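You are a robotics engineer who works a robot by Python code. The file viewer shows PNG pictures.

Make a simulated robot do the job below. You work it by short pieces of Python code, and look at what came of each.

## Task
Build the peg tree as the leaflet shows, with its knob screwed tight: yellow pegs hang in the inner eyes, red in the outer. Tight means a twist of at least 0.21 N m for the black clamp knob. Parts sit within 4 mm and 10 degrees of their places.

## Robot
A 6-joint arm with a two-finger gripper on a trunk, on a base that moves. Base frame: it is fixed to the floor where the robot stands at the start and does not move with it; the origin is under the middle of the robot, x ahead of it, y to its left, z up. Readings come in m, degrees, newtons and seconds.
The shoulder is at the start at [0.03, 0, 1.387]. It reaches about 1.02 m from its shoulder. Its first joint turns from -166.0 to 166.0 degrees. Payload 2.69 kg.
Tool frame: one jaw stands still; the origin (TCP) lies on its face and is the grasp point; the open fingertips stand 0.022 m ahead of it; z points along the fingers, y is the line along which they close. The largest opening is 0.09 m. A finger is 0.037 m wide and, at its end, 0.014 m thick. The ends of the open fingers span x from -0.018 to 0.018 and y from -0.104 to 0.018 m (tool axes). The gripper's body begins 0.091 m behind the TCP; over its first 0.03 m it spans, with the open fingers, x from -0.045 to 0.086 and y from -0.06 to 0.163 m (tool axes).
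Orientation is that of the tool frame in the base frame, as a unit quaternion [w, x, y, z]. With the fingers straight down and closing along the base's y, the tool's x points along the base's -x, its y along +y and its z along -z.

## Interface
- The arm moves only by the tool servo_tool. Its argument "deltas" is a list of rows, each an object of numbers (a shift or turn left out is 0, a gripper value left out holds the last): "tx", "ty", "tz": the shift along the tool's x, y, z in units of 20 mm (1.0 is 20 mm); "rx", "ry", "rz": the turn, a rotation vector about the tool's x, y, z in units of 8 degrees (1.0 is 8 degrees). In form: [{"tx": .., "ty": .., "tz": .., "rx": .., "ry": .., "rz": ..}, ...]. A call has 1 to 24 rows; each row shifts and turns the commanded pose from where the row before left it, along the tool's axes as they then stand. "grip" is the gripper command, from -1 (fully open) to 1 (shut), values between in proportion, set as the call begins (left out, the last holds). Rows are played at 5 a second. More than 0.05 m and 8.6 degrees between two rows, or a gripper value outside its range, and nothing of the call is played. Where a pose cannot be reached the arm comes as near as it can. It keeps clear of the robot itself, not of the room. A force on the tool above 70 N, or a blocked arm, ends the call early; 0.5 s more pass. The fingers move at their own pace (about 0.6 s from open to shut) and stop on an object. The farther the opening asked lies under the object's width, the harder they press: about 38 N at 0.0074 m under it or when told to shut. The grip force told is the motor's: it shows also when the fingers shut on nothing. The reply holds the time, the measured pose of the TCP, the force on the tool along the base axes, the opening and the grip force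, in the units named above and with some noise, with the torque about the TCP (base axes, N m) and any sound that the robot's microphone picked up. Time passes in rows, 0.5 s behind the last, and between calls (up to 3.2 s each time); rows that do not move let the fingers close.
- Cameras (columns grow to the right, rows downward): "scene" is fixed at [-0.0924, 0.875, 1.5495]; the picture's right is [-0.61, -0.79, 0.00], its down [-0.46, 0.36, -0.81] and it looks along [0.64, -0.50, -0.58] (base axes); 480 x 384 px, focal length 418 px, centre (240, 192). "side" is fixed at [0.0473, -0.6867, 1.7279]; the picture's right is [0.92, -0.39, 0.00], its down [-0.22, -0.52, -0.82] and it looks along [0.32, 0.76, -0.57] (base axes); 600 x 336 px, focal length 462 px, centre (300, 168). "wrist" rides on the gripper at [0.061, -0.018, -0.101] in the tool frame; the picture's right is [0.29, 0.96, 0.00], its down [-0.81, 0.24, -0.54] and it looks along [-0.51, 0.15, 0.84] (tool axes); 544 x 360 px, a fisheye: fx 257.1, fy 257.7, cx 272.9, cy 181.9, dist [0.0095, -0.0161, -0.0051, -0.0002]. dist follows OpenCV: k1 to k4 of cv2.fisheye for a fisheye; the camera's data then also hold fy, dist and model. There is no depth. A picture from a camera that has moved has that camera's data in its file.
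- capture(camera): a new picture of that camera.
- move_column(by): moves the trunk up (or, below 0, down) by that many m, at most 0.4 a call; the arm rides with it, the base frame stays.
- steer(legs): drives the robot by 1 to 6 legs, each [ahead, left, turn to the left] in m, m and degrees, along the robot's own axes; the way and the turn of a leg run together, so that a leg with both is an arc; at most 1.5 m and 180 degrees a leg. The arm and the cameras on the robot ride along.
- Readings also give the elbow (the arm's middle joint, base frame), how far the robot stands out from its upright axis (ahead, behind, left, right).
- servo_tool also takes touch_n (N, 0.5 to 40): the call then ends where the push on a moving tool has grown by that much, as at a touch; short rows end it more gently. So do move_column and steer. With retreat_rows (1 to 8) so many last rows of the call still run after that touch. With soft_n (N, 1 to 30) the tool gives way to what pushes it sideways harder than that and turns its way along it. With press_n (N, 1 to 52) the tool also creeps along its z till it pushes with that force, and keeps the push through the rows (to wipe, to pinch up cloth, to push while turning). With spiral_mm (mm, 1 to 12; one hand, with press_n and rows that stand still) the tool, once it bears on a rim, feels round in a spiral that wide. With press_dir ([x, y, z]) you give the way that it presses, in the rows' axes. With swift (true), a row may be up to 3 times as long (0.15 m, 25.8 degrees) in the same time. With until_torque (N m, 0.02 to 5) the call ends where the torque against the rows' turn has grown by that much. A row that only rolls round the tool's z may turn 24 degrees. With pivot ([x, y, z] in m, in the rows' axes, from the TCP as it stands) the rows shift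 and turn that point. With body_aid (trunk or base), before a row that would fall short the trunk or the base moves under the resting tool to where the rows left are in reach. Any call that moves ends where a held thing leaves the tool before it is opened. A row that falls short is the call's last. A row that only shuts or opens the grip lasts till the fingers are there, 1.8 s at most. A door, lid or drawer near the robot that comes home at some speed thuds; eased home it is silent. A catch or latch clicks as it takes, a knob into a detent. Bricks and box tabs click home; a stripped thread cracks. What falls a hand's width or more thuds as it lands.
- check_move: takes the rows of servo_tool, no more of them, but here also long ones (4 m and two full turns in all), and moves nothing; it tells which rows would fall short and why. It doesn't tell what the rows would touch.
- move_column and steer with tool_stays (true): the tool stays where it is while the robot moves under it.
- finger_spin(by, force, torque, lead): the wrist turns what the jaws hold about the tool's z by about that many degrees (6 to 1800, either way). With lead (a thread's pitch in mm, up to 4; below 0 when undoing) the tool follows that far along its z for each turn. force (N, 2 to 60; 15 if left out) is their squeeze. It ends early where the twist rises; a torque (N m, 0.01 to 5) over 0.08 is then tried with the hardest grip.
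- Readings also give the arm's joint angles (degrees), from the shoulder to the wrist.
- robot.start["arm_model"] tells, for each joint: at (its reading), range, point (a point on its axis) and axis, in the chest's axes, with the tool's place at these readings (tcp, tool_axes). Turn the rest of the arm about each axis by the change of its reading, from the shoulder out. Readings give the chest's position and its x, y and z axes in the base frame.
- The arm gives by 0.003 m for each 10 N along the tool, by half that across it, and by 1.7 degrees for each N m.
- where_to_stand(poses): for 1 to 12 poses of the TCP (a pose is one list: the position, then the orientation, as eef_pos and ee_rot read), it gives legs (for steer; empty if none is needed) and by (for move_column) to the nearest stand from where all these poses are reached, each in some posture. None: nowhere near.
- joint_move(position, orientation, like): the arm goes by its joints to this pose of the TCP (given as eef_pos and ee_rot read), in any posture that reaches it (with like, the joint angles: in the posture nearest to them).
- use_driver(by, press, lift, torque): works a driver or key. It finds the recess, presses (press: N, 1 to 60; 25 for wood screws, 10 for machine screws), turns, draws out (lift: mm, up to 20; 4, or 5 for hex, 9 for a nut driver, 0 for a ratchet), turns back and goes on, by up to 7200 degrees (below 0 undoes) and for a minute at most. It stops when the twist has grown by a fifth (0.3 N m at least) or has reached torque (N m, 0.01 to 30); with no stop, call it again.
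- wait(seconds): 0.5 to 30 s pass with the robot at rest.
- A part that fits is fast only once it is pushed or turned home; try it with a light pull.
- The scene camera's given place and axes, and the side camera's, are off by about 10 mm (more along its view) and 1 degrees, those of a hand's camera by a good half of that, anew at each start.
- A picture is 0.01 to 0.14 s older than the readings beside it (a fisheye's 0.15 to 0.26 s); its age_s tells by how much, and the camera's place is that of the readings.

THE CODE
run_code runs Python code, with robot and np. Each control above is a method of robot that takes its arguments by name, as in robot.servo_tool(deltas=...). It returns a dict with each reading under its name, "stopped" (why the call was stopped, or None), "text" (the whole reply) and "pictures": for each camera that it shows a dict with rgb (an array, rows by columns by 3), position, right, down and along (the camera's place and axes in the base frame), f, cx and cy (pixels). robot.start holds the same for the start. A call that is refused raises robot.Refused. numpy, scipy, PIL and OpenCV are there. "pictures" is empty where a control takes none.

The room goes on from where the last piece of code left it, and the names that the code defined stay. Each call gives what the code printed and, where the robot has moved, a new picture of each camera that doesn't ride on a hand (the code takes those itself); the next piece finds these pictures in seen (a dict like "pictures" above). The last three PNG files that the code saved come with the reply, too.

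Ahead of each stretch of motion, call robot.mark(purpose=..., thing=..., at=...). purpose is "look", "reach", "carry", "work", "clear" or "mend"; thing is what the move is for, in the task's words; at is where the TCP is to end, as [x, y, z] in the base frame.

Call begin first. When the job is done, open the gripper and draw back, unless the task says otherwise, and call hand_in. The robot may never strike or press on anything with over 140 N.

Request:
begin()

```text
The code runs in /workdir/runs/start0.
time_s: 0.0
eef_pos: [0.4704, -0.1331, 1.1494]
ee_rot: [0.0, 0.001, 1.0, -0.001]
contact_force: [-0.1, 0.3, -0.1]
wrist_torque: [0.02, 0.02, -0.03]
finger_gap: 0.0902
grip_force: 0.0
joint angles: [16.8, 32.8, 0.0, 120.6, 0.1, 26.5, -16.9]
elbow: [0.2729, -0.0711, 1.7072]
trunk travel left (down, up): [-0.455, 0.085]
robot x, y, heading: [0.0029, -0.0017, 0.1]
stands out: [0.529, 0.27, 0.27, 0.27]
chest position: [0.0045, -0.0016, 1.3863]
chest axes: [[1.0, 0.0, -0.0029], [0.0, 1.0, 0.0008], [0.0029, -0.0008, 1.0]]
at 0 s; pictures: scene, side
```

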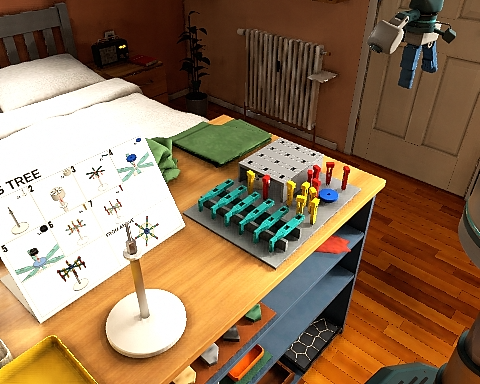

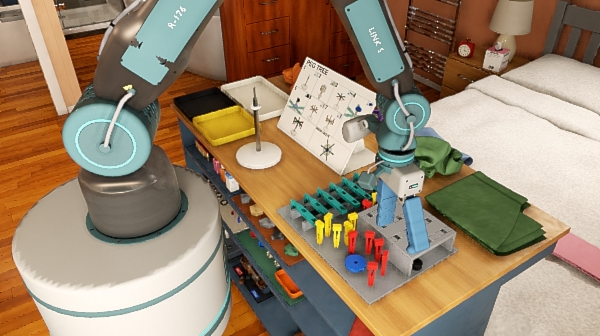

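```python
from PIL import Image
import json
print({k:(v if k!='pictures' else None) for k,v in robot.start.items()})
def cap(c):
    r=robot.capture(camera=c)
    return r['pictures'][c]
P={c:cap(c) for c in ['scene','side','wrist']}
for c in P:
    print(c,{k:v for k,v in P[c].items() if k!='rgb'})
def save(img,name,box=None,s=3):
    im=Image.fromarray(np.asarray(img).astype(np.uint8))
    if box: im=im.crop(box)
    im=im.resize((int(im.width*s),int(im.height*s)),Image.LANCZOS)
    im.save(name)
save(P['scene']['rgb'],'a.png',(0,120,200,330),5)
save(P['scene']['rgb'],'b.png',(170,120,390,290),5)
save(P['wrist']['rgb'],'c.png',None,2)
```

```text
{'stopped': None, 'text': 'time_s: 0.0\neef_pos: [0.4704, -0.1331, 1.1494]\nee_rot: [0.0, 0.001, 1.0, -0.001]\ncontact_force: [-0.1, 0.3, -0.1]\nwrist_torque: [0.02, 0.02, -0.03]\nfinger_gap: 0.0902\ngrip_force: 0.0\njoint angles: [16.8, 32.8, 0.0, 120.6, 0.1, 26.5, -16.9]\nelbow: [0.2729, -0.0711, 1.7072]\ntrunk travel left (down, up): [-0.455, 0.085]\nrobot x, y, heading: [0.0029, -0.0017, 0.1]\nstands out: [0.529, 0.27, 0.27, 0.27]\nchest position: [0.0045, -0.0016, 1.3863]\nchest axes: [[1.0, 0.0, -0.0029], [0.0, 1.0, 0.0008], [0.0029, -0.0008, 1.0]]', 'time_s': 0.0, 'eef_pos': [0.4704, -0.1331, 1.1494], 'ee_rot': [0.0, 0.001, 1.0, -0.001], 'contact_force': [-0.1, 0.3, -0.1], 'wrist_torque': [0.02, 0.02, -0.03], 'finger_gap': 0.0902, 'grip_force': 0.0, 'joint angles': [16.8, 32.8, 0.0, 120.6, 0.1, 26.5, -16.9], 'elbow': [0.2729, -0.0711, 1.7072], 'trunk travel left (down, up)': [-0.455, 0.085], 'robot x, y, heading': [0.0029, -0.0017, 0.1], 'stands out': [0.529, 0.27, 0.27, 0.27], 'chest position': [0.0045, -0.0016, 1.3863], 'chest axes': [[1.0, 0.0, -0.0029], [0.0, 1.0, 0.0008], [0.0029, -0.0008, 1.0]], 'pictures': None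, 'arm_model': {'at': [16.81, 32.79, 0.0, 120.56, 0.05, 26.55, -16.86], 'range': [[-164.0, 164.0], [-84.0, 118.0], [0.0, 0.0], [2.0, 147.0], [-164.0, 164.0], [-115.0, 115.0], [-172.0, 172.0]], 'point': [[0.0265, 0.0009, -0.1724], [0.026, 0.0011, 0.0007], [0.0888, -0.0179, 0.1032], [0.2672, -0.0718, 0.3211], [0.3527, -0.0977, 0.232], [0.4627, -0.1309, 0.0048], [0.463, -0.1309, -0.0652]], 'axis': [[0.0029, -0.0008, -1.0], [0.2892, 0.9573, 0.0001], [0.0, 0.0, 0.0], [0.2892, 0.9573, 0.0001], [0.432, -0.1304, -0.8924], [0.29, 0.957, 0.0005], [0.0047, -0.0009, -1.0]], 'slides': [False, False, False, False, False, False, False], 'tcp': [0.4638, -0.1311, -0.2332], 'tool_axes': [[-1.0, -0.0001, -0.0047], [-0.0001, 1.0, -0.0009], [0.0047, -0.0009, -1.0]]}}
scene {'position': array([-0.0924,  0.875 ,  1.5495]), 'right': array([-0.6135, -0.7897,  0.    ]), 'down': array([-0.4614,  0.3584, -0.8116]), 'along': array([ 0.6409, -0.4979, -0.5843]), 'f': 418.5, 'cx': 240.0, 'cy': 192.0, 'age_s': 0.105}
side {'position': array([ 0.0473, -0.6867,  1.7279]), 'right': array([ 0.92  , -0.3919,  0.    ]), 'down': array([-0.2224, -0.5223, -0.8233]), 'along': array([ 0.3226,  0.7574, -0.5677]), 'f': 461.6, 'cx': 300.0, 'cy': 168.0, 'age_s': 0.118}
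wrist {'position': array([ 0.4084, -0.1512,  1.2506]), 'right': array([-2.888e-01,  9.574e-01,  6.000e-04]), 'down': array([0.8086, 0.2436, 0.5356]), 'along': array([ 0.5126,  0.1551, -0.8445]), 'f': 257.1, 'cx': 272.9, 'cy': 181.9, 'fy': 257.7, 'dist': array([ 0.0095, -0.0161, -0.0051, -0.0002]), 'model': 'fisheye', 'age_s': 0.228}
at 0 s; pictures: a.png, b.png, c.png
```

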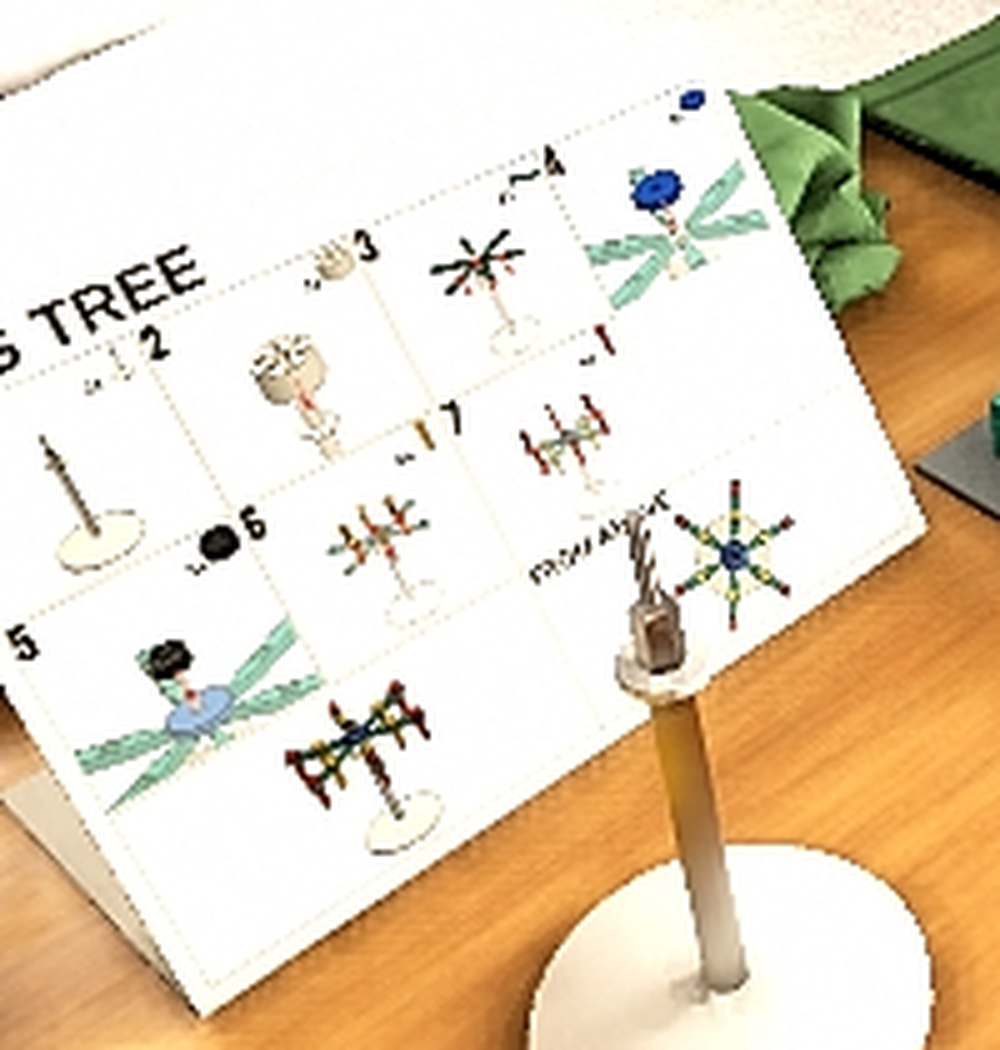

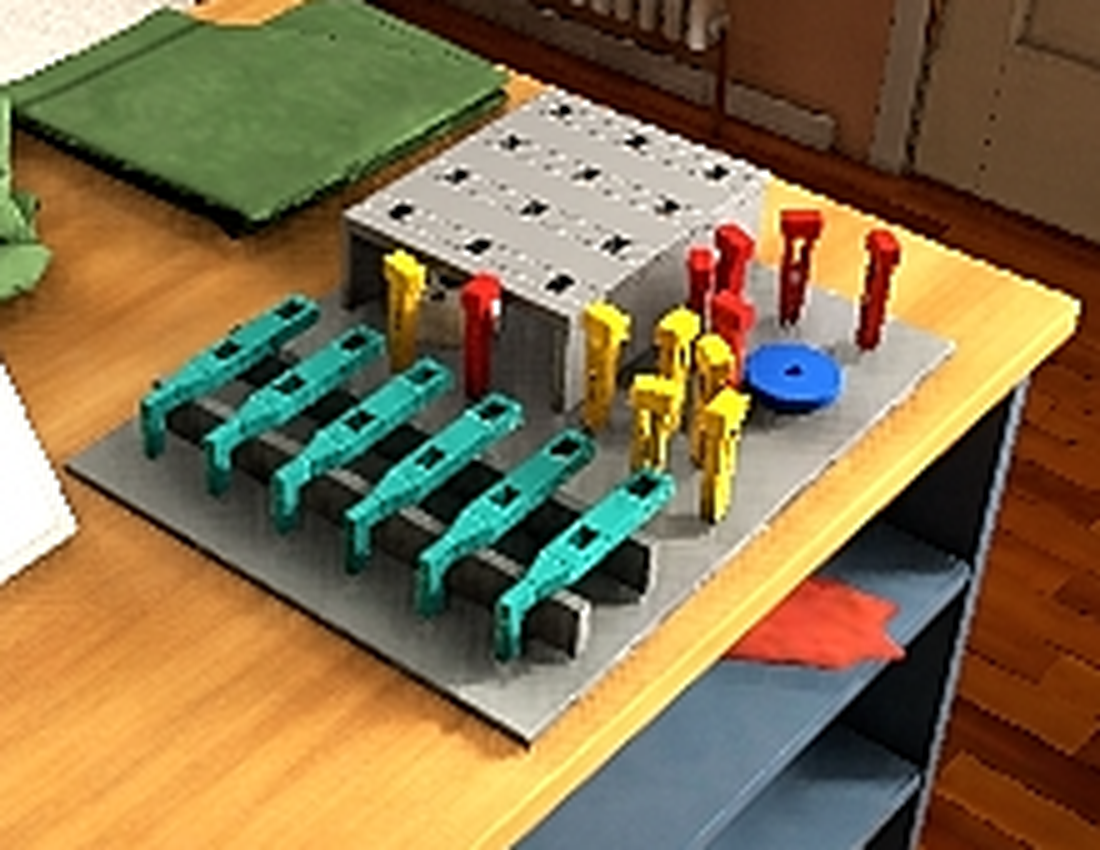

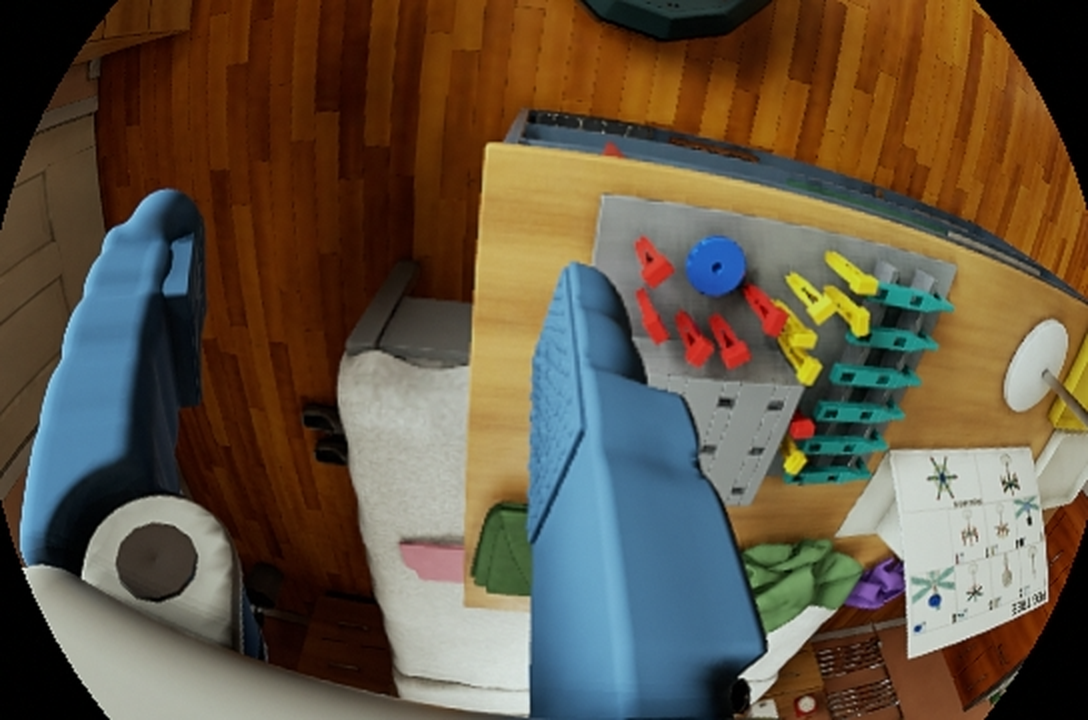

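```python
def capn(c,n=6):
    ps=[cap(c) for _ in range(n)]
    p=dict(ps[-1]); p['rgb']=np.mean([q['rgb'].astype(float) for q in ps],0)
    return p
P={c:capn(c,8) for c in ['scene','side','wrist']}
P0=P
save(P['side']['rgb'],'a.png',(270,160,480,320),6)
save(P['side']['rgb'],'b.png',(220,45,390,185),7)
save(P['wrist']['rgb'],'c.png',(290,90,544,340),4.5)
```

```text
at 0 s; pictures: a.png, b.png, c.png
```

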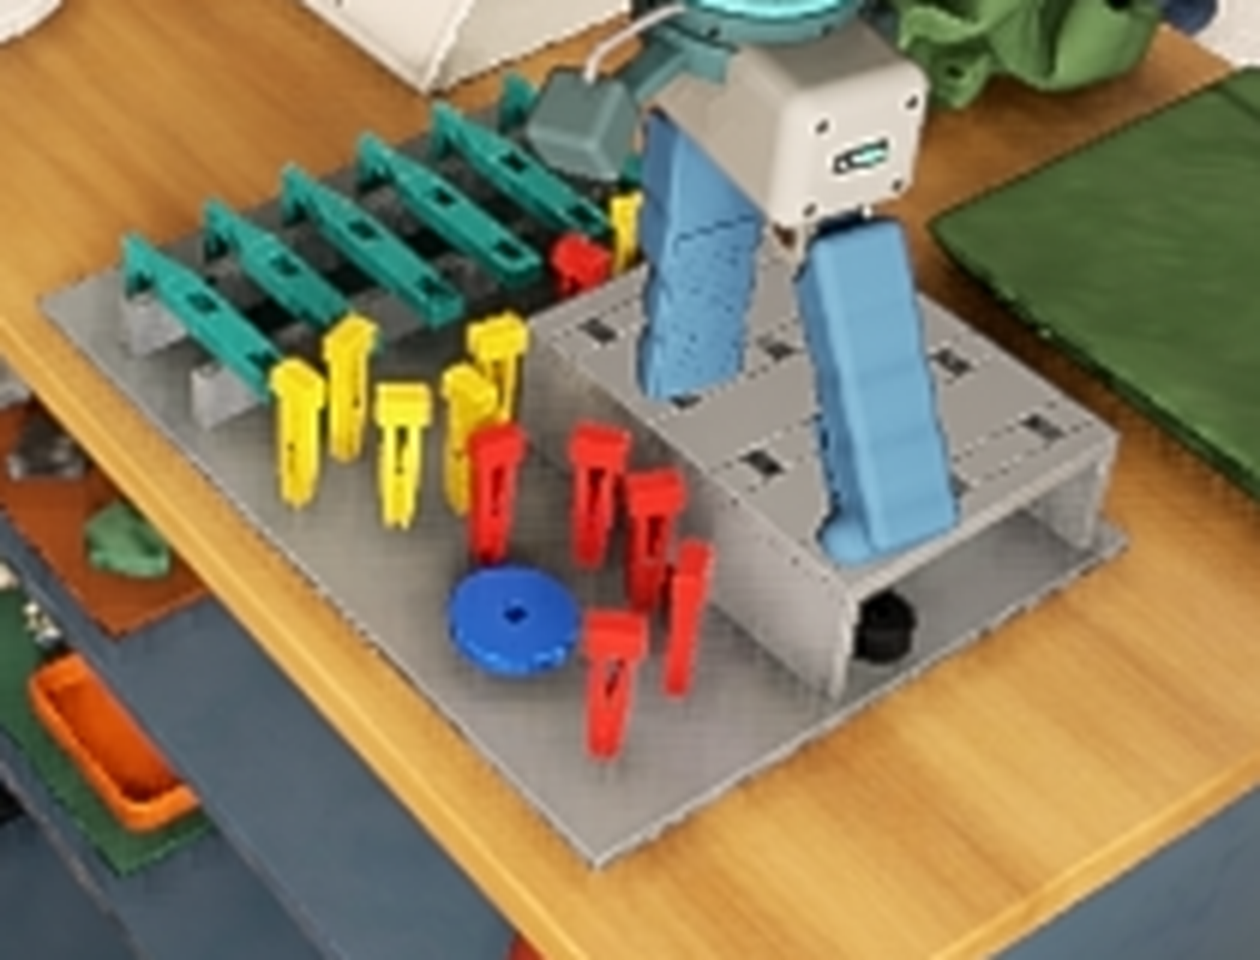

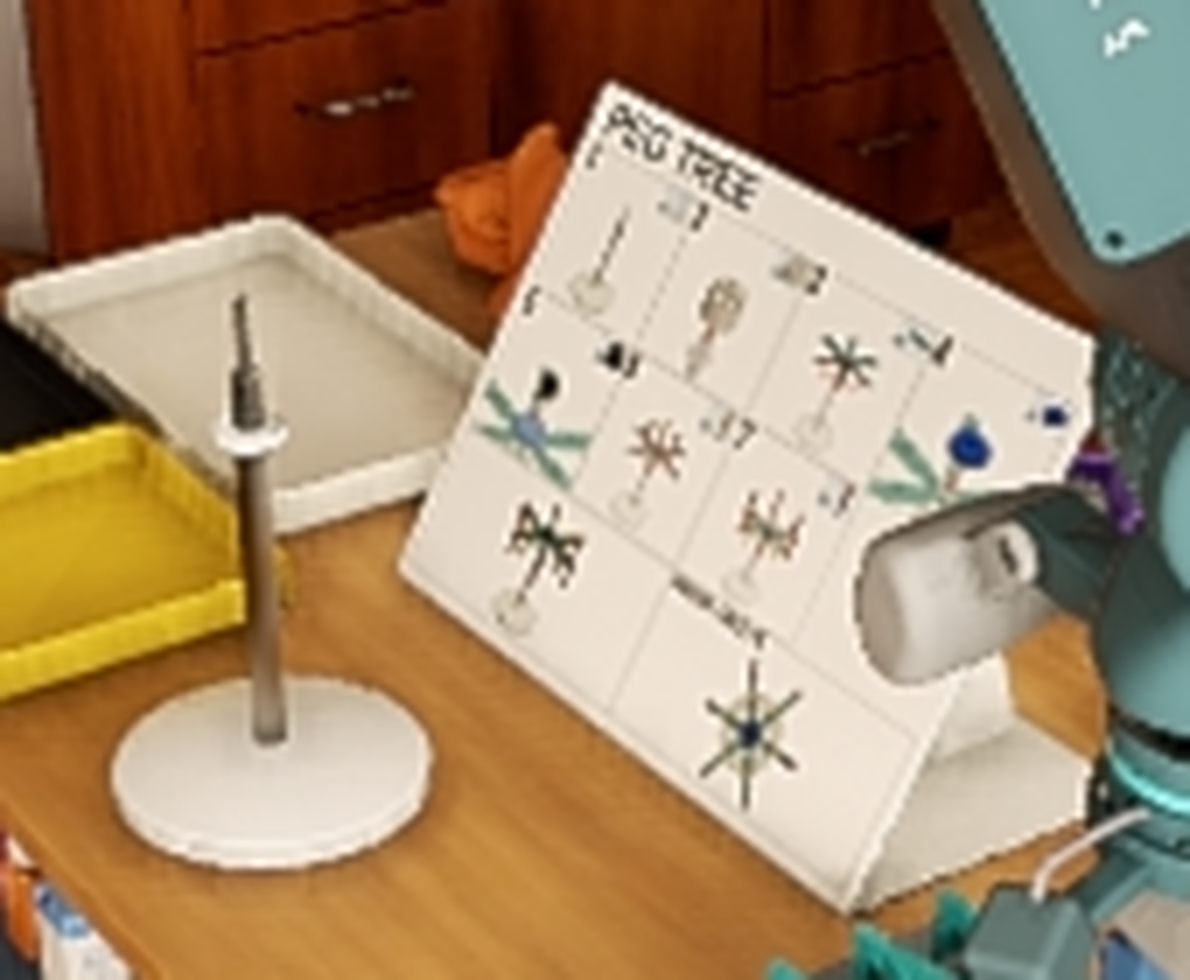

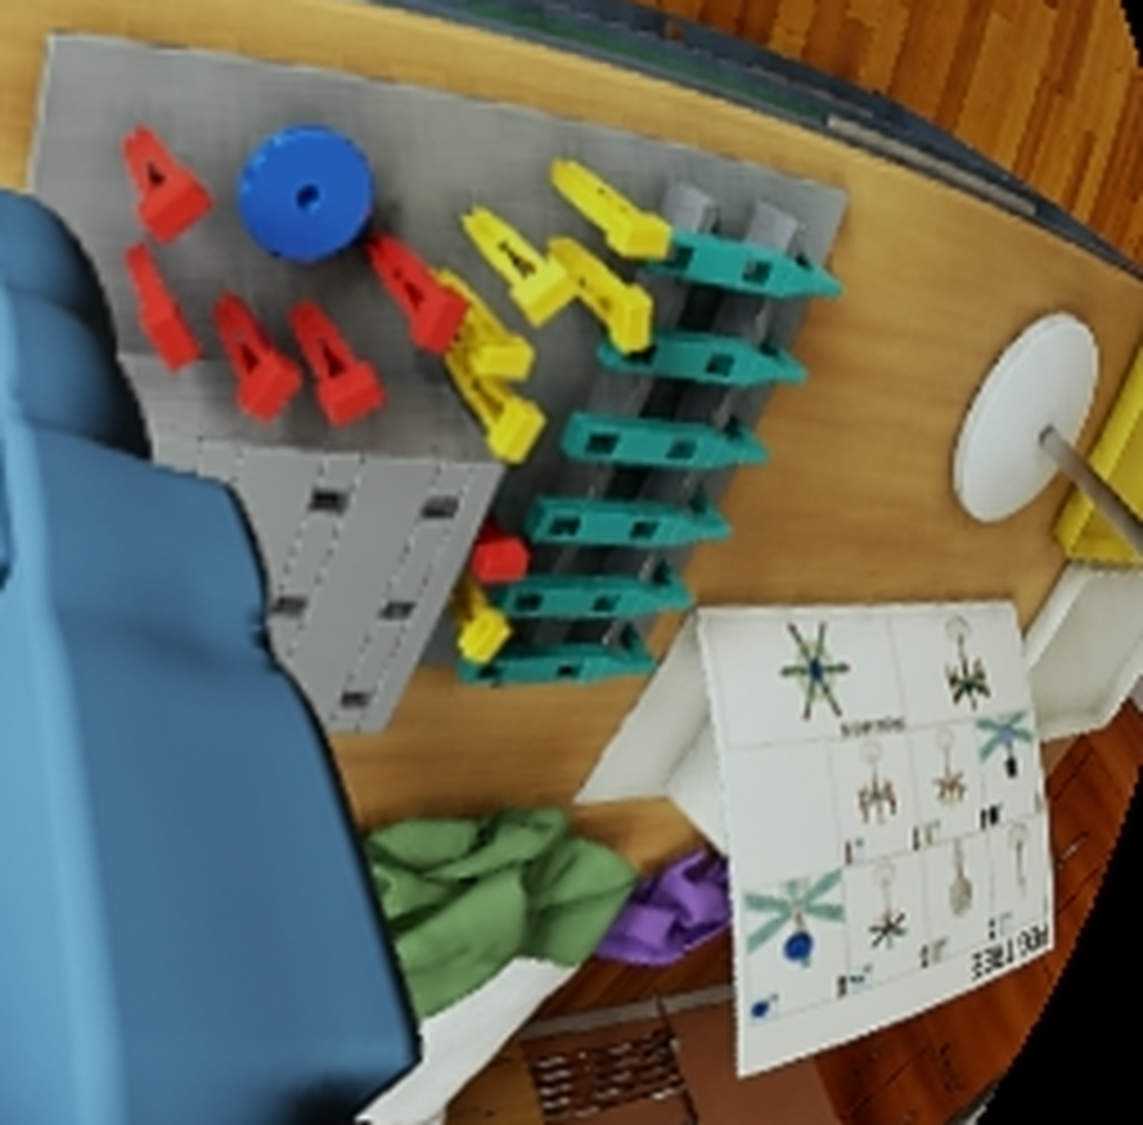

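```python
import cv2
from scipy.spatial.transform import Rotation as Rot
from scipy.optimize import least_squares
np.set_printoptions(precision=4,suppress=True,linewidth=160)
def camR(p): return np.array([p['right'],p['down'],p['along']]).T
def ray(p,u,v):
    if p.get('model')=='fisheye':
        x=(u-p['cx'])/p['f']; y=(v-p['cy'])/p['fy']; td=np.hypot(x,y); k=p['dist']; t=td
        for _ in range(20):
            t=t-(t*(1+k[0]*t**2+k[1]*t**4+k[2]*t**6+k[3]*t**8)-td)/(1+3*k[0]*t**2+5*k[1]*t**4+7*k[2]*t**6+9*k[3]*t**8)
        d=np.array([np.sin(t)*x/max(td,1e-9),np.sin(t)*y/max(td,1e-9),np.cos(t)])
    else:
        d=np.array([(u-p['cx'])/p['f'],(v-p['cy'])/p['f'],1.])
    d=camR(p)@d
    return d/np.linalg.norm(d)
def proj(p,X):
    X=np.asarray(X,float); c=(X-p['position'])@camR(p)
    if p.get('model')=='fisheye':
        r=np.hypot(c[...,0],c[...,1]); t=np.arctan2(r,c[...,2]); k=p['dist']
        td=t*(1+k[0]*t**2+k[1]*t**4+k[2]*t**6+k[3]*t**8); s=td/np.maximum(r,1e-12)
        return np.stack([p['cx']+p['f']*s*c[...,0],p['cy']+p['fy']*s*c[...,1]],-1)
    return np.stack([p['cx']+p['f']*c[...,0]/c[...,2],p['cy']+p['f']*c[...,1]/c[...,2]],-1)
def tri(obs):
    A=np.zeros((3,3));b=np.zeros(3)
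    for p,(u,v) in obs:
        d=ray(p,u,v);M=np.eye(3)-np.outer(d,d);A+=M;b+=M@p['position']
    X=np.linalg.solve(A,b)
    return X,[np.round(proj(p,X)-np.array(uv),1) for p,uv in obs]
def onz(p,uv,z):
    d=ray(p,*uv); return p['position']+d*(z-p['position'][2])/d[2]
def px(box,s): return lambda x,y:(box[0]+x/s-0.5,box[1]+y/s-0.5)
sb=px((170,120),5); sa=px((0,120),5); da=px((270,160),6); db=px((220,45),7); wc=px((290,90),4.5)
S,D,W=P['scene'],P['side'],P['wrist']
pts={'mat_nl':[(S,sb(530,740)),(D,da(40,303)),(W,wc(848,190))],
'mat_nr':[(S,sb(955,345)),(D,da(597,865)),(W,wc(50,35))],
'washer':[(S,sb(795,371)),(D,da(515,612)),(W,wc(308,196))],
'rack_nl':[(S,sb(578,312)),(D,da(527,322)),(W,wc(503,463))],
'rack_fl':[(S,sb(345,213)),(W,wc(382,731))],
'rack_nr':[(S,sb(768,175)),(D,da(850,592))],
'rack_fr':[(S,sb(550,88)),(D,da(1117,432))],
'stand_top':[(S,sa(632,515)),(D,db(240,293))],
'stand_foot':[(S,sa(725,980)),(D,db(270,738)),(W,wc(1047,435))],
'collar':[(S,sa(660,668)),(D,db(252,432))],
'leaf_br':[(S,sa(928,527)),(D,db(850,910)),(W,wc(697,607))],
'leaf_bl':[(S,sa(203,1015)),(D,db(398,568)),(W,wc(1012,602))],
'arm1_in':[(S,sb(583,537)),(D,da(205,307)),(W,wc(757,268))],
'redA':[(S,sb(882,236)),(D,da(616,620)),(W,wc(183,212))],
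}
for k,o in pts.items(): print(k,*tri(o))
save(P['scene']['rgb'],'a.png',(230,130,340,215),10)
save(P['scene']['rgb'],'b.png',(90,200,200,370),6)
```

```text
mat_nl [0.4158 0.3622 0.8007] [array([2.8, 2.3]), array([0.7, 0.8]), array([1.3, 3.7])]
mat_nr [ 0.502  -0.0666  0.8036] [array([2.8, 1.4]), array([1.9, 0.3]), array([2.6, 3.6])]
washer [0.5275 0.0546 0.8226] [array([2.5, 1.7]), array([1.4, 0.8]), array([2.4, 4.1])]
rack_nl [0.5942 0.1728 0.8764] [array([2.1, 2.3]), array([1.2, 0.8]), array([2. , 4.1])]
rack_fl [0.7669 0.2078 0.8702] [array([1.4, 2.4]), array([-0.1,  3.5])]
rack_nr [ 0.6393 -0.0269  0.8751] [array([0.9, 1.3]), array([ 1.2, -1.4])]
rack_fr [0.8051 0.0075 0.8777] [array([0.7, 1.2]), array([ 1. , -1.3])]
stand_top [0.4673 0.688  1.0788] [array([1.4, 2.2]), array([ 0.7, -1.1])]
stand_foot [0.4677 0.6872 0.8206] [array([2.4, 3.2]), array([0.5, 0.6]), array([0.7, 2.7])]
collar [0.4695 0.6885 1.0041] [array([1.4, 2.1]), array([ 0.8, -1.1])]
leaf_br [0.6885 0.4532 0.7996] [array([1.7, 2.5]), array([0.5, 1.1]), array([1.1, 3.5])]
leaf_bl [0.6066 0.8664 0.797 ] [array([1.9, 3.3]), array([0.6, 0.9]), array([0.8, 2.4])]
arm1_in [0.4726 0.2776 0.8463] [array([2.8, 2.6]), array([0.9, 0.4]), array([1.2, 4.2])]
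redA [ 0.5319 -0.0158  0.8854] [array([3. , 2.1]), array([1.7, 0.3]), array([2.5, 5.2])]
at 0 s; pictures: a.png, b.png
```

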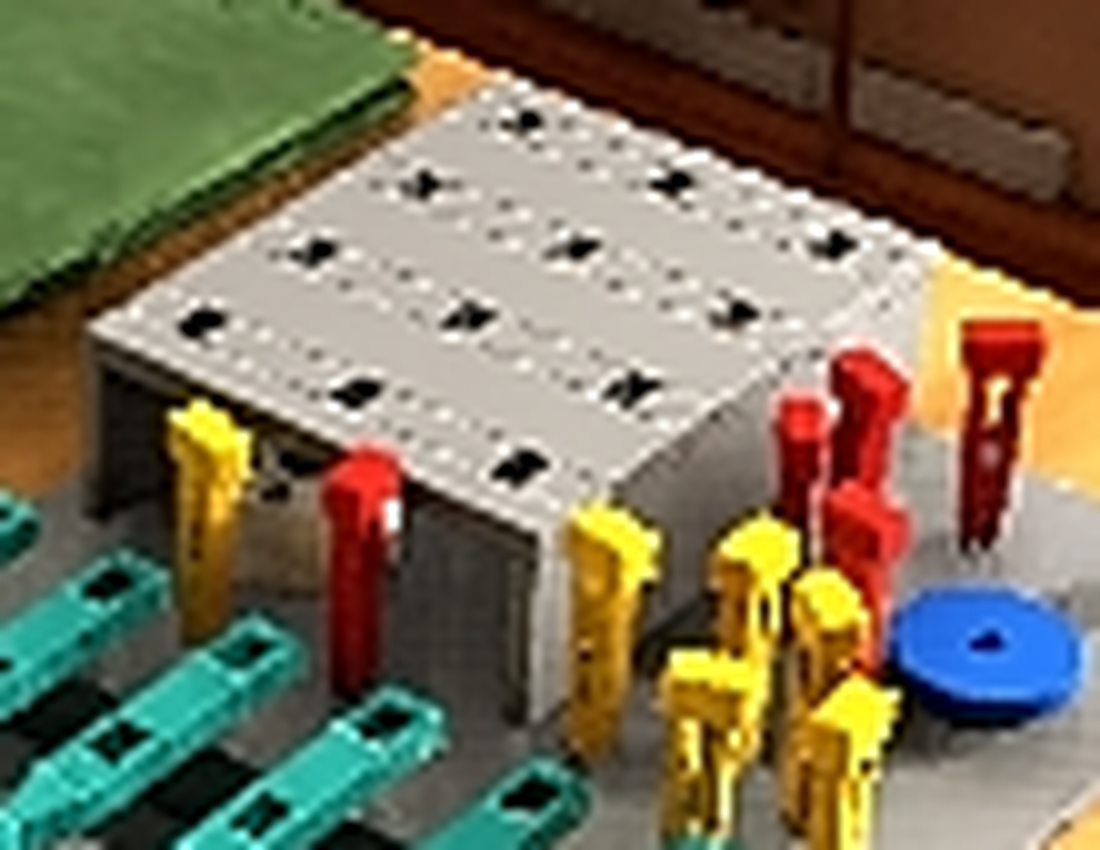

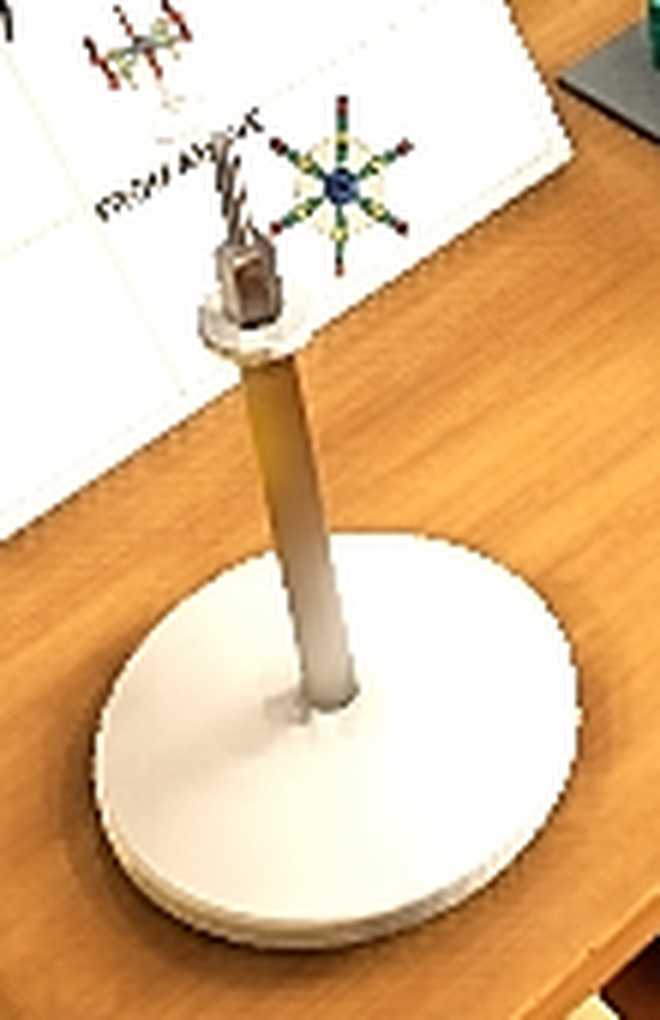

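```python
sc=px((230,130),10)
pts.update({
'y1':[(S,sb(727,400)),(D,da(298,375)),(W,wc(645,238))],
'y2':[(S,sb(657,383)),(D,da(351,328)),(W,wc(633,328))],
'y3':[(S,sb(712,343)),(D,da(404,392)),(W,wc(548,298))],
'y4':[(S,sb(678,318)),(D,da(468,376)),(W,wc(505,362))],
'y5':[(S,sb(606,314)),(D,da(499,325)),(W,wc(520,437))],
'y6':[(S,sb(405,260)),(W,wc(487,640))],
'r2':[(S,sb(801,214)),(D,da(694,550)),(W,wc(182,350))],
'r3':[(S,sb(734,233)),(D,da(654,480)),(W,wc(273,397))],
'r4':[(S,sb(700,252)),(D,da(600,435)),(W,wc(358,402))],
'r5':[(S,sb(733,302)),(D,da(497,433)),(W,wc(442,327))],
'r6':[(S,sb(481,283)),(D,da(582,252)),(W,wc(503,562))],
'arm2_in':[(S,sb(503,496)),(D,da(289,267)),(W,wc(719,364))],
'arm3_in':[(S,sb(428,457)),(D,da(365,231)),(W,wc(682,450))],
'arm4_in':[(S,sb(358,420)),(D,da(441,197)),(W,wc(644,528))],
'arm5_in':[(S,sb(291,384)),(D,da(514,165)),(W,wc(605,603))],
'arm6_in':[(S,sb(227,350)),(W,wc(567,669))],
'arm3_out':[(S,sb(497,411)),(D,da(438,301)),(W,wc(601,441))],
'arm4_out':[(S,sb(425,376)),(D,da(516,263)),(W,wc(565,524))],
'arm5_out':[(S,sb(359,342)),(W,wc(527,600))],
'h_nl':[(S,sb(560,283)),(D,da(598,331)),(W,wc(439,506))],
})
def adj(p,x):
    q=dict(p);R=Rot.from_rotvec(x[3:6]).as_matrix()@camR(p)
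    q['position']=p['position']+x[:3];q['right'],q['down'],q['along']=R.T
    return q
names=list(pts); X0=np.array([tri(pts[k])[0] for k in names])
cams=[S,D,W]
def res(x):
    cs=[adj(c,x[6*i:6*i+6]) for i,c in enumerate(cams)]; X=x[18:].reshape(-1,3); r=[]
    for k,Xk in zip(names,X):
        for p,uv in pts[k]:
            i=[j for j,c in enumerate(cams) if c is p][0]
            r+=list((proj(cs[i],Xk)-uv)/0.5)
    for i,(a,b) in enumerate([(0.008,0.012),(0.008,0.012),(0.004,0.007)]):
        r+=list(x[6*i:6*i+3]/a)+list(x[6*i+3:6*i+6]/b)
    g=lambda k:X[names.index(k)]
    r+=[(g('mat_nl')[2]-g('mat_nr')[2])/0.001,(g('leaf_br')[2]-g('leaf_bl')[2])/0.001,(g('rack_nl')[2]-g('rack_fr')[2])/0.001]
    r+=list((g('stand_top')-g('stand_foot'))[:2]/0.001)
    return np.array(r)
o=least_squares(res,np.r_[np.zeros(18),X0.ravel()],loss='soft_l1')
print(o.x[:18].reshape(3,6),np.sqrt(np.mean(o.fun**2)))
S1,D1,W1=[adj(c,o.x[6*i:6*i+6]) for i,c in enumerate(cams)]
G=dict(zip(names,o.x[18:].reshape(-1,3)))
for k in G: print(k,G[k])
zm=G['mat_nl'][2]
print('knob base',onz(D1,da(882,640),zm),onz(D1,da(882,662),zm),onz(D1,da(857,640),zm),onz(D1,da(912,640),zm))
print('hub front bottom',onz(S1,sc(280,595),zm))
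for z in (0.025,0.03,0.035): print('hub top',onz(S1,sc(290,462),zm+z), 'knob top',onz(D1,da(886,612),zm+z-0.01))
```

```text
[[-0.0041 -0.0012 -0.0091 -0.0018  0.0003 -0.0075]
 [ 0.0052 -0.0068 -0.0004 -0.0002  0.0061 -0.0004]
 [-0.0002  0.0017  0.0018  0.0019 -0.0018 -0.0053]] 0.6219070155718156
mat_nl [0.4139 0.3597 0.7981]
mat_nr [ 0.4993 -0.0698  0.7982]
washer [0.5248 0.0512 0.819 ]
rack_nl [0.5916 0.1682 0.8736]
rack_fl [0.7595 0.2032 0.8715]
rack_nr [ 0.6342 -0.0362  0.8695]
rack_fr [ 0.7991 -0.003   0.8732]
stand_top [0.4667 0.682  1.0716]
stand_foot [0.4668 0.6824 0.8191]
collar [0.4683 0.6824 0.9972]
leaf_br [0.6861 0.4469 0.7975]
leaf_bl [0.6049 0.8593 0.7972]
arm1_in [0.4703 0.2743 0.8438]
redA [ 0.5288 -0.0192  0.8813]
y1 [0.474  0.1701 0.8807]
y2 [0.51   0.1882 0.881 ]
y3 [0.513  0.1394 0.8814]
y4 [0.5441 0.1361 0.8814]
y5 [0.574  0.1636 0.8806]
y6 [0.683  0.2178 0.8803]
r2 [0.5786 0.0009 0.883 ]
r3 [0.5879 0.0455 0.881 ]
r4 [0.58   0.0802 0.8823]
r5 [0.5386 0.0994 0.8809]
r6 [0.6385 0.1979 0.8793]
arm2_in [0.521  0.2847 0.844 ]
arm3_in [0.5698 0.2949 0.8444]
arm4_in [0.6183 0.3042 0.8444]
arm5_in [0.6678 0.3132 0.8445]
arm6_in [0.7178 0.3218 0.844 ]
arm3_out [0.58   0.2375 0.8434]
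arm4_out [0.6295 0.2477 0.8432]
arm5_out [0.6765 0.2582 0.8456]
h_nl [0.6221 0.1523 0.8708]
knob base [ 0.6794 -0.0119  0.7981] [ 0.6717 -0.023   0.7981] [ 0.6691 -0.0075  0.7981] [ 0.6917 -0.0173  0.7981]
hub front bottom [0.693  0.181  0.7981]
hub top [0.7191 0.1557 0.8231] knob top [ 0.6807 -0.0095  0.8131]
hub top [0.7134 0.1607 0.8281] knob top [ 0.6772 -0.0133  0.8181]
hub top [0.7077 0.1657 0.8331] knob top [ 0.6738 -0.017   0.8231]
at 0 s; pictures: none, as the robot has not moved
```

```python
print(repr(robot.capture(camera='wrist').keys()))
save(P['scene']['rgb'],'a.png',(355,0,480,100),9)
save(P['side']['rgb'],'b.png',(330,80,450,280),6)
save(P['wrist']['rgb']**0.8*3,'c.png',(0,70,400,360),3)
import time
```

```text
dict_keys(['stopped', 'text', 'taken', 'pictures'])
at 0 s; pictures: a.png, b.png, c.png
```

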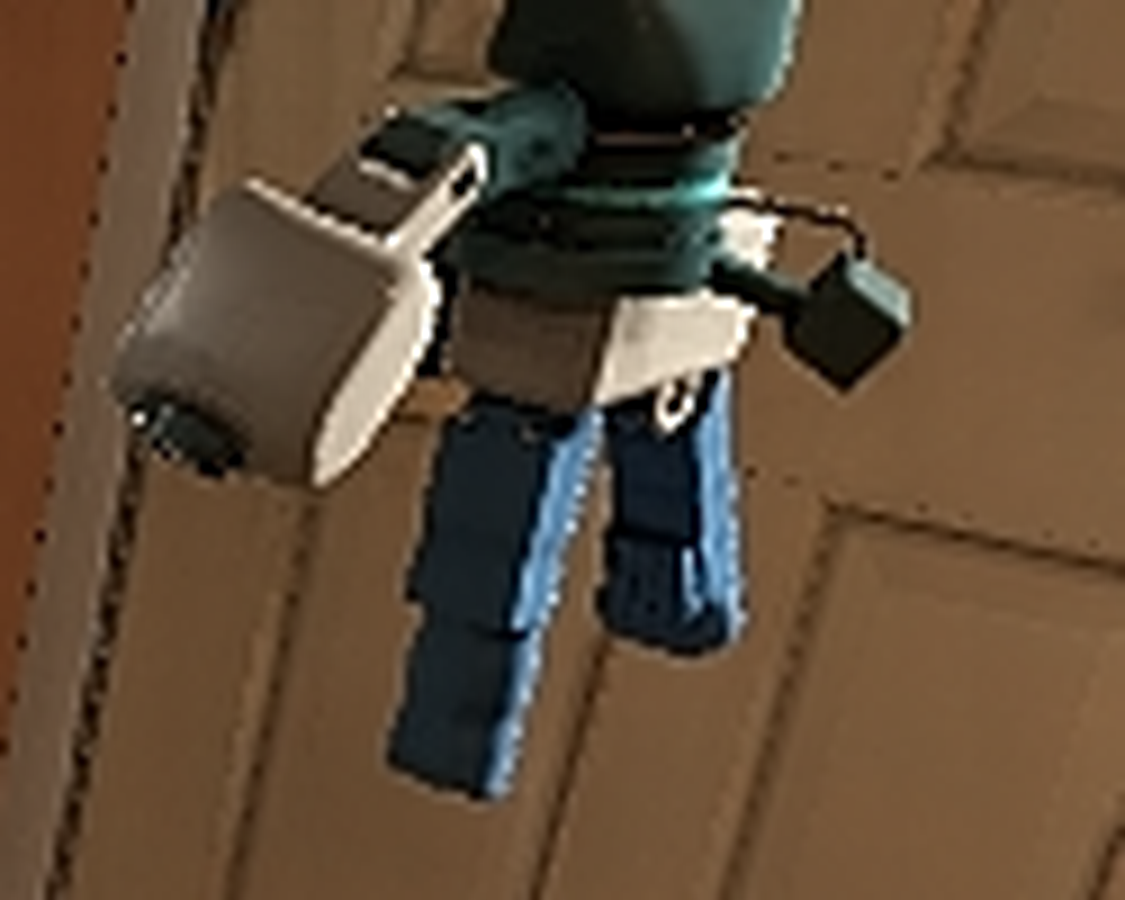

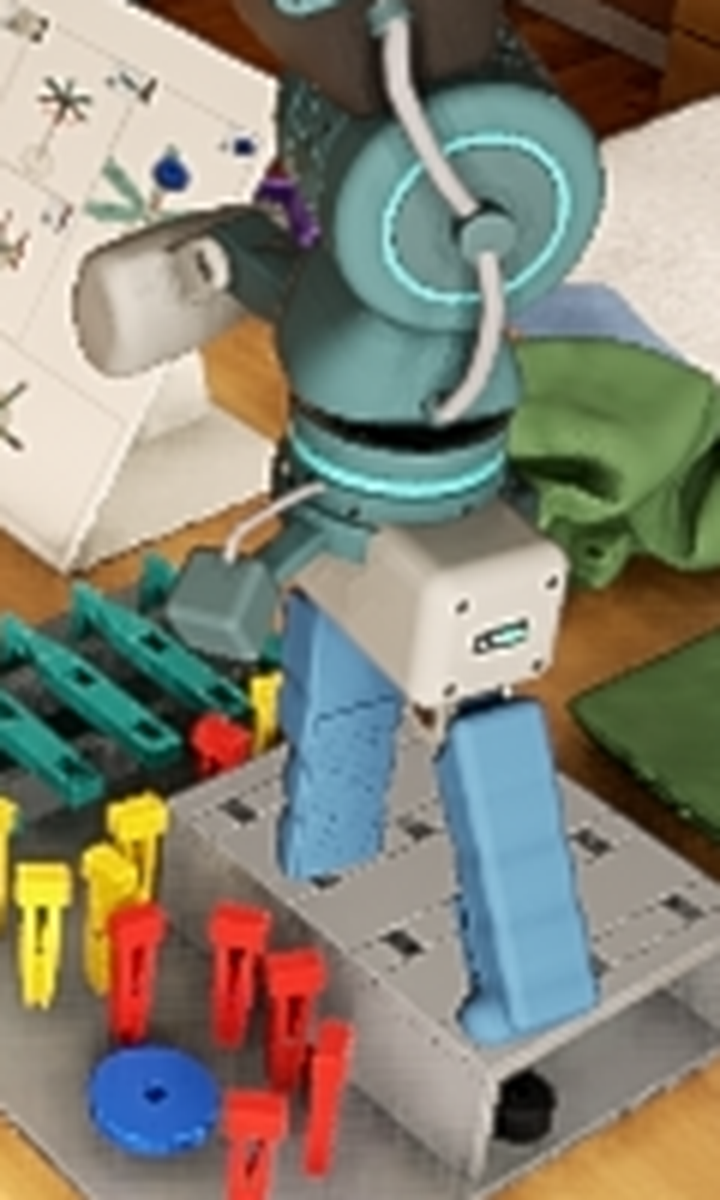

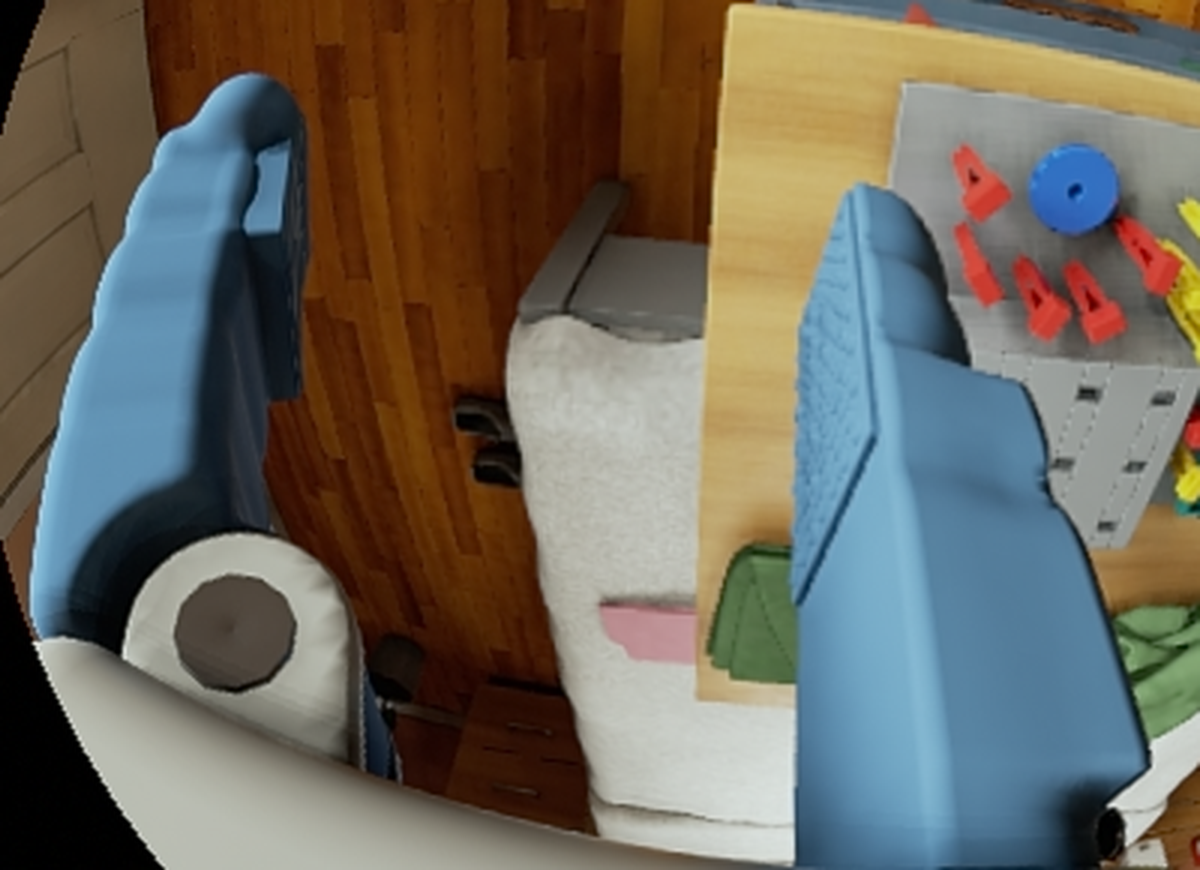

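```python
def q2R(q): return Rot.from_quat([q[1],q[2],q[3],q[0]]).as_matrix()
def R2q(R):
    q=Rot.from_matrix(R).as_quat(); return [q[3],q[0],q[1],q[2]]
p0=np.array(robot.start['eef_pos']);R0=q2R(robot.start['ee_rot'])
tl=lambda X:(np.asarray(X)-p0)@R0
s9=px((355,0),9); d6=px((330,80),6); w3=px((0,70),3)
for n,a,b in [('white',(270,340),(140,305)),('cube',(848,320),(222,605)),('fixtip+x',(497,795),(283,875)),('fixtip-x',(392,755),(380,865)),('movtip+x',(730,645),(480,1035)),('movtip-x',(603,615),(595,1005))]:
    X,e=tri([(S1,s9(*a)),(D1,d6(*b))]);print(n,tl(X),e)
print('cam in tool',tl(W['position']),R0.T@camR(W))
def onplane_tool(p,uv,ax,val,pp=p0,RR=R0):
    o=(p['position']-pp)@RR; d=ray(p,*uv)@RR; return o+d*(val-o[ax])/d[ax]
for n,uv in [('tip top',(857,186)),('pad near corner',(875,438)),('pad far corner',(797,603)),('pad far tip',(803,320)),('x',(848,195))]:
    print(n,onplane_tool(W,w3(*uv),1,0))
for n,uv in [('back1',(905,200)),('back2',(940,260)),('back3',(968,365)),('back4',(1025,385)),('back5',(1047,480)),('back6',(1148,760)),('pivot',(235,632)),('mtip',(255,75)),('mpad tip',(292,140)),('mpad rear',(282,232)),('mback',(160,140)),('mback2',(85,345)),('mback3',(35,620))]:
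    print(n,onplane_tool(W,w3(*uv),0,0.0185))
```

```text
white [ 0.0046  0.1388 -0.117 ] [array([1.1, 2.3]), array([ 1.4, -2.4])]
cube [ 0.0678 -0.0218 -0.1132] [array([0. , 0.1]), array([ 0.1, -0.1])]
fixtip+x [0.0176 0.0047 0.0277] [array([0.1, 0.2]), array([ 0.1, -0.1])]
fixtip-x [-0.0187  0.0005  0.03  ] [array([0.6, 1. ]), array([ 1. , -1.2])]
movtip+x [ 0.0191 -0.1019  0.0043] [array([-0.4, -0.5]), array([-0.7,  0.9])]
movtip-x [-0.0224 -0.102   0.0073] [array([-0.2, -0.2]), array([-0.3,  0.5])]
cam in tool [ 0.062  -0.0184 -0.1012] [[ 0.2907 -0.8081 -0.5123]
 [ 0.9568  0.2441  0.1578]
 [-0.0025 -0.5361  0.8442]]
tip top [0.022  0.     0.0113]
pad near corner [ 0.0193  0.     -0.046 ]
pad far corner [-0.0074  0.     -0.0453]
pad far tip [-0.0085  0.      0.0192]
x [0.018  0.     0.0169]
back1 [0.0185 0.0102 0.0211]
back2 [0.0185 0.0136 0.0002]
back3 [ 0.0185  0.0131 -0.0274]
back4 [ 0.0185  0.0205 -0.0285]
back5 [ 0.0185  0.019  -0.0456]
back6 [ 0.0185  0.0207 -0.0772]
pivot [ 0.0185 -0.0431 -0.0809]
mtip [ 0.0185 -0.1048  0.0075]
mpad tip [ 0.0185 -0.0808 -0.0136]
mpad rear [ 0.0185 -0.0665 -0.0361]
mback [ 0.0185 -0.1005 -0.0222]
mback2 [ 0.0185 -0.0743 -0.0624]
mback3 [ 0.0185 -0.0584 -0.088 ]
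at 0 s; pictures: none, as the robot has not moved
```

```python
AM=robot.start['arm_model']
A_at=np.array(AM['at']);A_pt=np.array(AM['point']);A_ax=np.array(AM['axis']);A_rng=np.array(AM['range'])
def fk(q):
    R=np.eye(3);t=np.zeros(3);pts_=[]
    for i in range(7):
        pts_.append(R@A_pt[i]+t)
        if i==2: continue
        Ri=Rot.from_rotvec(A_ax[i]/np.linalg.norm(A_ax[i])*np.radians(q[i]-A_at[i])).as_matrix()
        t=R@(A_pt[i]-Ri@A_pt[i])+t; R=R@Ri
    return R@np.array(AM['tcp'])+t, R@np.array(AM['tool_axes']).T, pts_
print(fk(A_at)[:2])
idx=[0,1,3,4,5,6]
def ik(p,R,chest,q0=A_at,lim=True):
    def f(x):
        q=np.zeros(7);q[idx]=x;pp,RR,_=fk(q)
        return np.r_[(pp+chest-p)*1000,np.degrees(Rot.from_matrix(RR@R.T).as_rotvec())*3]
    lo,hi=A_rng[idx,0],A_rng[idx,1]
    o=least_squares(f,np.clip(np.array(q0)[idx],lo+.1,hi-.1),bounds=(lo,hi))
    q=np.zeros(7);q[idx]=o.x
    return q,np.linalg.norm(o.fun)
YAW=np.radians(11.25);U=np.array([np.cos(YAW),np.sin(YAW),0]);V=np.array([-U[1],U[0],0]);Z=np.array([0,0,1.])
def Rtool(xaz,tilt=0):
    # tool x has azimuth xaz (deg); tilt leans the fingers toward tool +x (camera on top)
    a=np.radians(xaz);x=np.array([np.cos(a),np.sin(a),0]);z=-Z;R=np.array([x,np.cross(z,x),z]).T
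    return R@Rot.from_rotvec([0,np.radians(tilt),0]).as_matrix()
print(Rtool(-78.75,50))
e1=onz(S1,(386,181),0.795);e2=onz(S1,(167,379),0.795);e3=onz(D1,(367,336),.795);e4=onz(D1,(178,108),.795);print(e1,e2,e3,e4)
# trunk size
for z in (1.05,1.1,1.15): print(z,onz(D1,(13,240),z),onz(D1,(219,222),z))
for base in [(0.07,0.27),(0.09,0.27),(0.09,0.22)]:
  for zc in (1.386,1.3,1.22):
    ch=np.array([*base,zc]);print(ch)
    for n,p,R in [('hub',(0.708,0.17,0.83),Rtool(-78.75,50)),('knob',(0.68,-0.015,0.825),Rtool(101.25,50)),('hubput',(0.467,0.682,1.09),Rtool(-30,50)),('arm6',(0.712,0.35,0.855),Rtool(101.25)),('peg',(0.474,0.17,0.89),Rtool(180)),('far',(0.55,0.81,1.15),Rtool(240))]:
        best=min([ik(np.array(p),R,ch,q0) for q0 in [A_at,[0,50,0,80,60,60,100],[0,50,0,80,-60,60,-100]]],key=lambda t:round(t[1],1)+abs(t[0][4])/1000)
        print('  ',n,np.round(best[0]),round(best[1],1))
```

```text
(array([ 0.4638, -0.1311, -0.2332]), array([[-1.    , -0.0001,  0.0047],
       [-0.0001,  1.    , -0.0009],
       [-0.0047, -0.0009, -1.    ]]))
[[ 0.1254 -0.9808  0.1494]
 [-0.6304 -0.1951 -0.7513]
 [ 0.766   0.     -0.6428]]
[ 0.4782 -0.1708  0.795 ] [0.3287 0.7118 0.795 ] [ 0.4493 -0.1465  0.795 ] [0.2664 1.183  0.795 ]
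1.05 [-0.2284  0.2034  1.05  ] [0.1863 0.0858 1.05  ]
1.1 [-0.2077  0.1372  1.1   ] [0.1765 0.0283 1.1   ]
1.15 [-0.187  0.071  1.15 ] [ 0.1666 -0.0292  1.15  ]
[0.07  0.27  1.386]
   hub [ -8.  95.   0.  63. -75.  52. -29.] 0.0
   knob [ 37. 112.   0.  12.  32.  82.  34.] 53.9
   hubput [-67.  57.   0. 100. -66.  56. -28.] 0.0
   arm6 [-7. 82.  0. 69.  0. 29. 86.] 0.0
   peg [ 15.  68.   0. 118.  -0.  -6. -15.] 0.0
   far [-50.  59.   0.  64.   0.  57. -10.] 0.0
[0.07 0.27 1.3 ]
   hub [ -8.  82.   0.  76. -76.  52. -28.] 0.0
   knob [ 37. 107.   0.  12.  32.  93.  37.] 32.7
   hubput [-67.  47.   0. 103. -62.  59. -35.] 0.0
   arm6 [-7. 71.  0. 78.  0. 31. 86.] 0.0
   peg [ 15.  55.   0. 126.  -0.  -0. -15.] 0.0
   far [-50.  53.   0.  62.   0.  65. -10.] 0.0
[0.07 0.27 1.22]
   hub [ -8.  72.   0.  85. -75.  52. -30.] 0.0
   knob [ 37. 102.   0.  12.  32. 101.  40.] 16.8
   hubput [-67.  39.   0. 103. -58.  63. -43.] 0.0
   arm6 [-7. 62.  0. 84.  0. 35. 86.] 0.0
   peg [ 15.  43.   0. 130.   0.   8. -15.] 0.0
   far [-50.  50.   0.  57.   0.  74. -10.] 0.0
[0.09  0.27  1.386]
   hub [ -8.  93.   0.  68. -78.  51. -25.] 0.0
   knob [ 38. 113.   0.  12.  31.  85.  33.] 45.7
   hubput [-69.  57.   0. 101. -65.  56. -26.] 0.0
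   arm6 [-8. 81.  0. 74.  0. 25. 86.] 0.0
   peg [ 16.  68.   0. 121.   0.  -9. -16.] 0.0
   far [-51.  58.   0.  68.   0.  55.  -9.] 0.0
[0.09 0.27 1.3 ]
   hub [ -8.  81.   0.  81. -78.  51. -24.] 0.0
   knob [ 38. 107.   0.  12.  31.  95.  36.] 24.1
   hubput [-69.  47.   0. 104. -61.  60. -34.] 0.0
   arm6 [-8. 69.  0. 83.  0. 27. 86.] 0.0
   peg [ 16.  55.   0. 129.   0.  -3. -16.] 0.0
   far [-51.  51.   0.  66.   0.  63.  -9.] 0.0
[0.09 0.27 1.22]
   hub [ -8.  70.   0.  89. -77.  52. -26.] 0.0
   knob [ 38. 102.   0.  12.  31. 104.  39.] 7.6
   hubput [-69.  38.   0. 105. -57.  64. -42.] 0.0
   arm6 [-8. 60.  0. 88.  0. 32. 86.] 0.0
   peg [ 16.  42.   0. 133.  -0.   5. -16.] 0.0
   far [-51.  47.   0.  61.   0.  72.  -9.] 0.0
[0.09  0.22  1.386]
   hub [-13.  94.   0.  65. -72.  54. -26.] 0.0
   knob [ 35. 114.   0.  12.  33.  86.  35.] 30.4
   hubput [-71.  60.   0.  91. -60.  60. -33.] 0.0
   arm6 [-12.  81.   0.  72.   0.  27.  91.] 0.0
   peg [  8.  68.   0. 123.  -0. -10.  -8.] 0.0
   far [-54.  64.   0.  54.   0.  62.  -6.] 0.0
[0.09 0.22 1.3 ]
   hub [-13.  82.   0.  79. -73.  53. -25.] 0.0
   knob [ 35. 108.   0.  12.  33.  97.  38.] 7.9
   hubput [-71.  51.   0.  95. -57.  63. -39.] 0.0
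   arm6 [-12.  70.   0.  81.   0.  29.  91.] 0.0
   peg [  8.  55.   0. 130.  -0.  -5.  -8.] 0.0
   far [-54.  59.   0.  52.   0.  70.  -6.] 0.0
[0.09 0.22 1.22]
   hub [-13.  71.   0.  88. -71.  54. -27.] 0.0
   knob [35. 92.  0. 35. 32. 94. 34.] 0.0
   hubput [-71.  43.   0.  95. -54.  68. -46.] 0.0
   arm6 [-12.  61.   0.  86.   0.  33.  91.] 0.0
   peg [  8.  42.   0. 135.   0.   4.  -8.] 0.0
   far [-54.  55.   0.  45.   0.  79.  -6.] 0.0
at 0 s; pictures: none, as the robot has not moved
```

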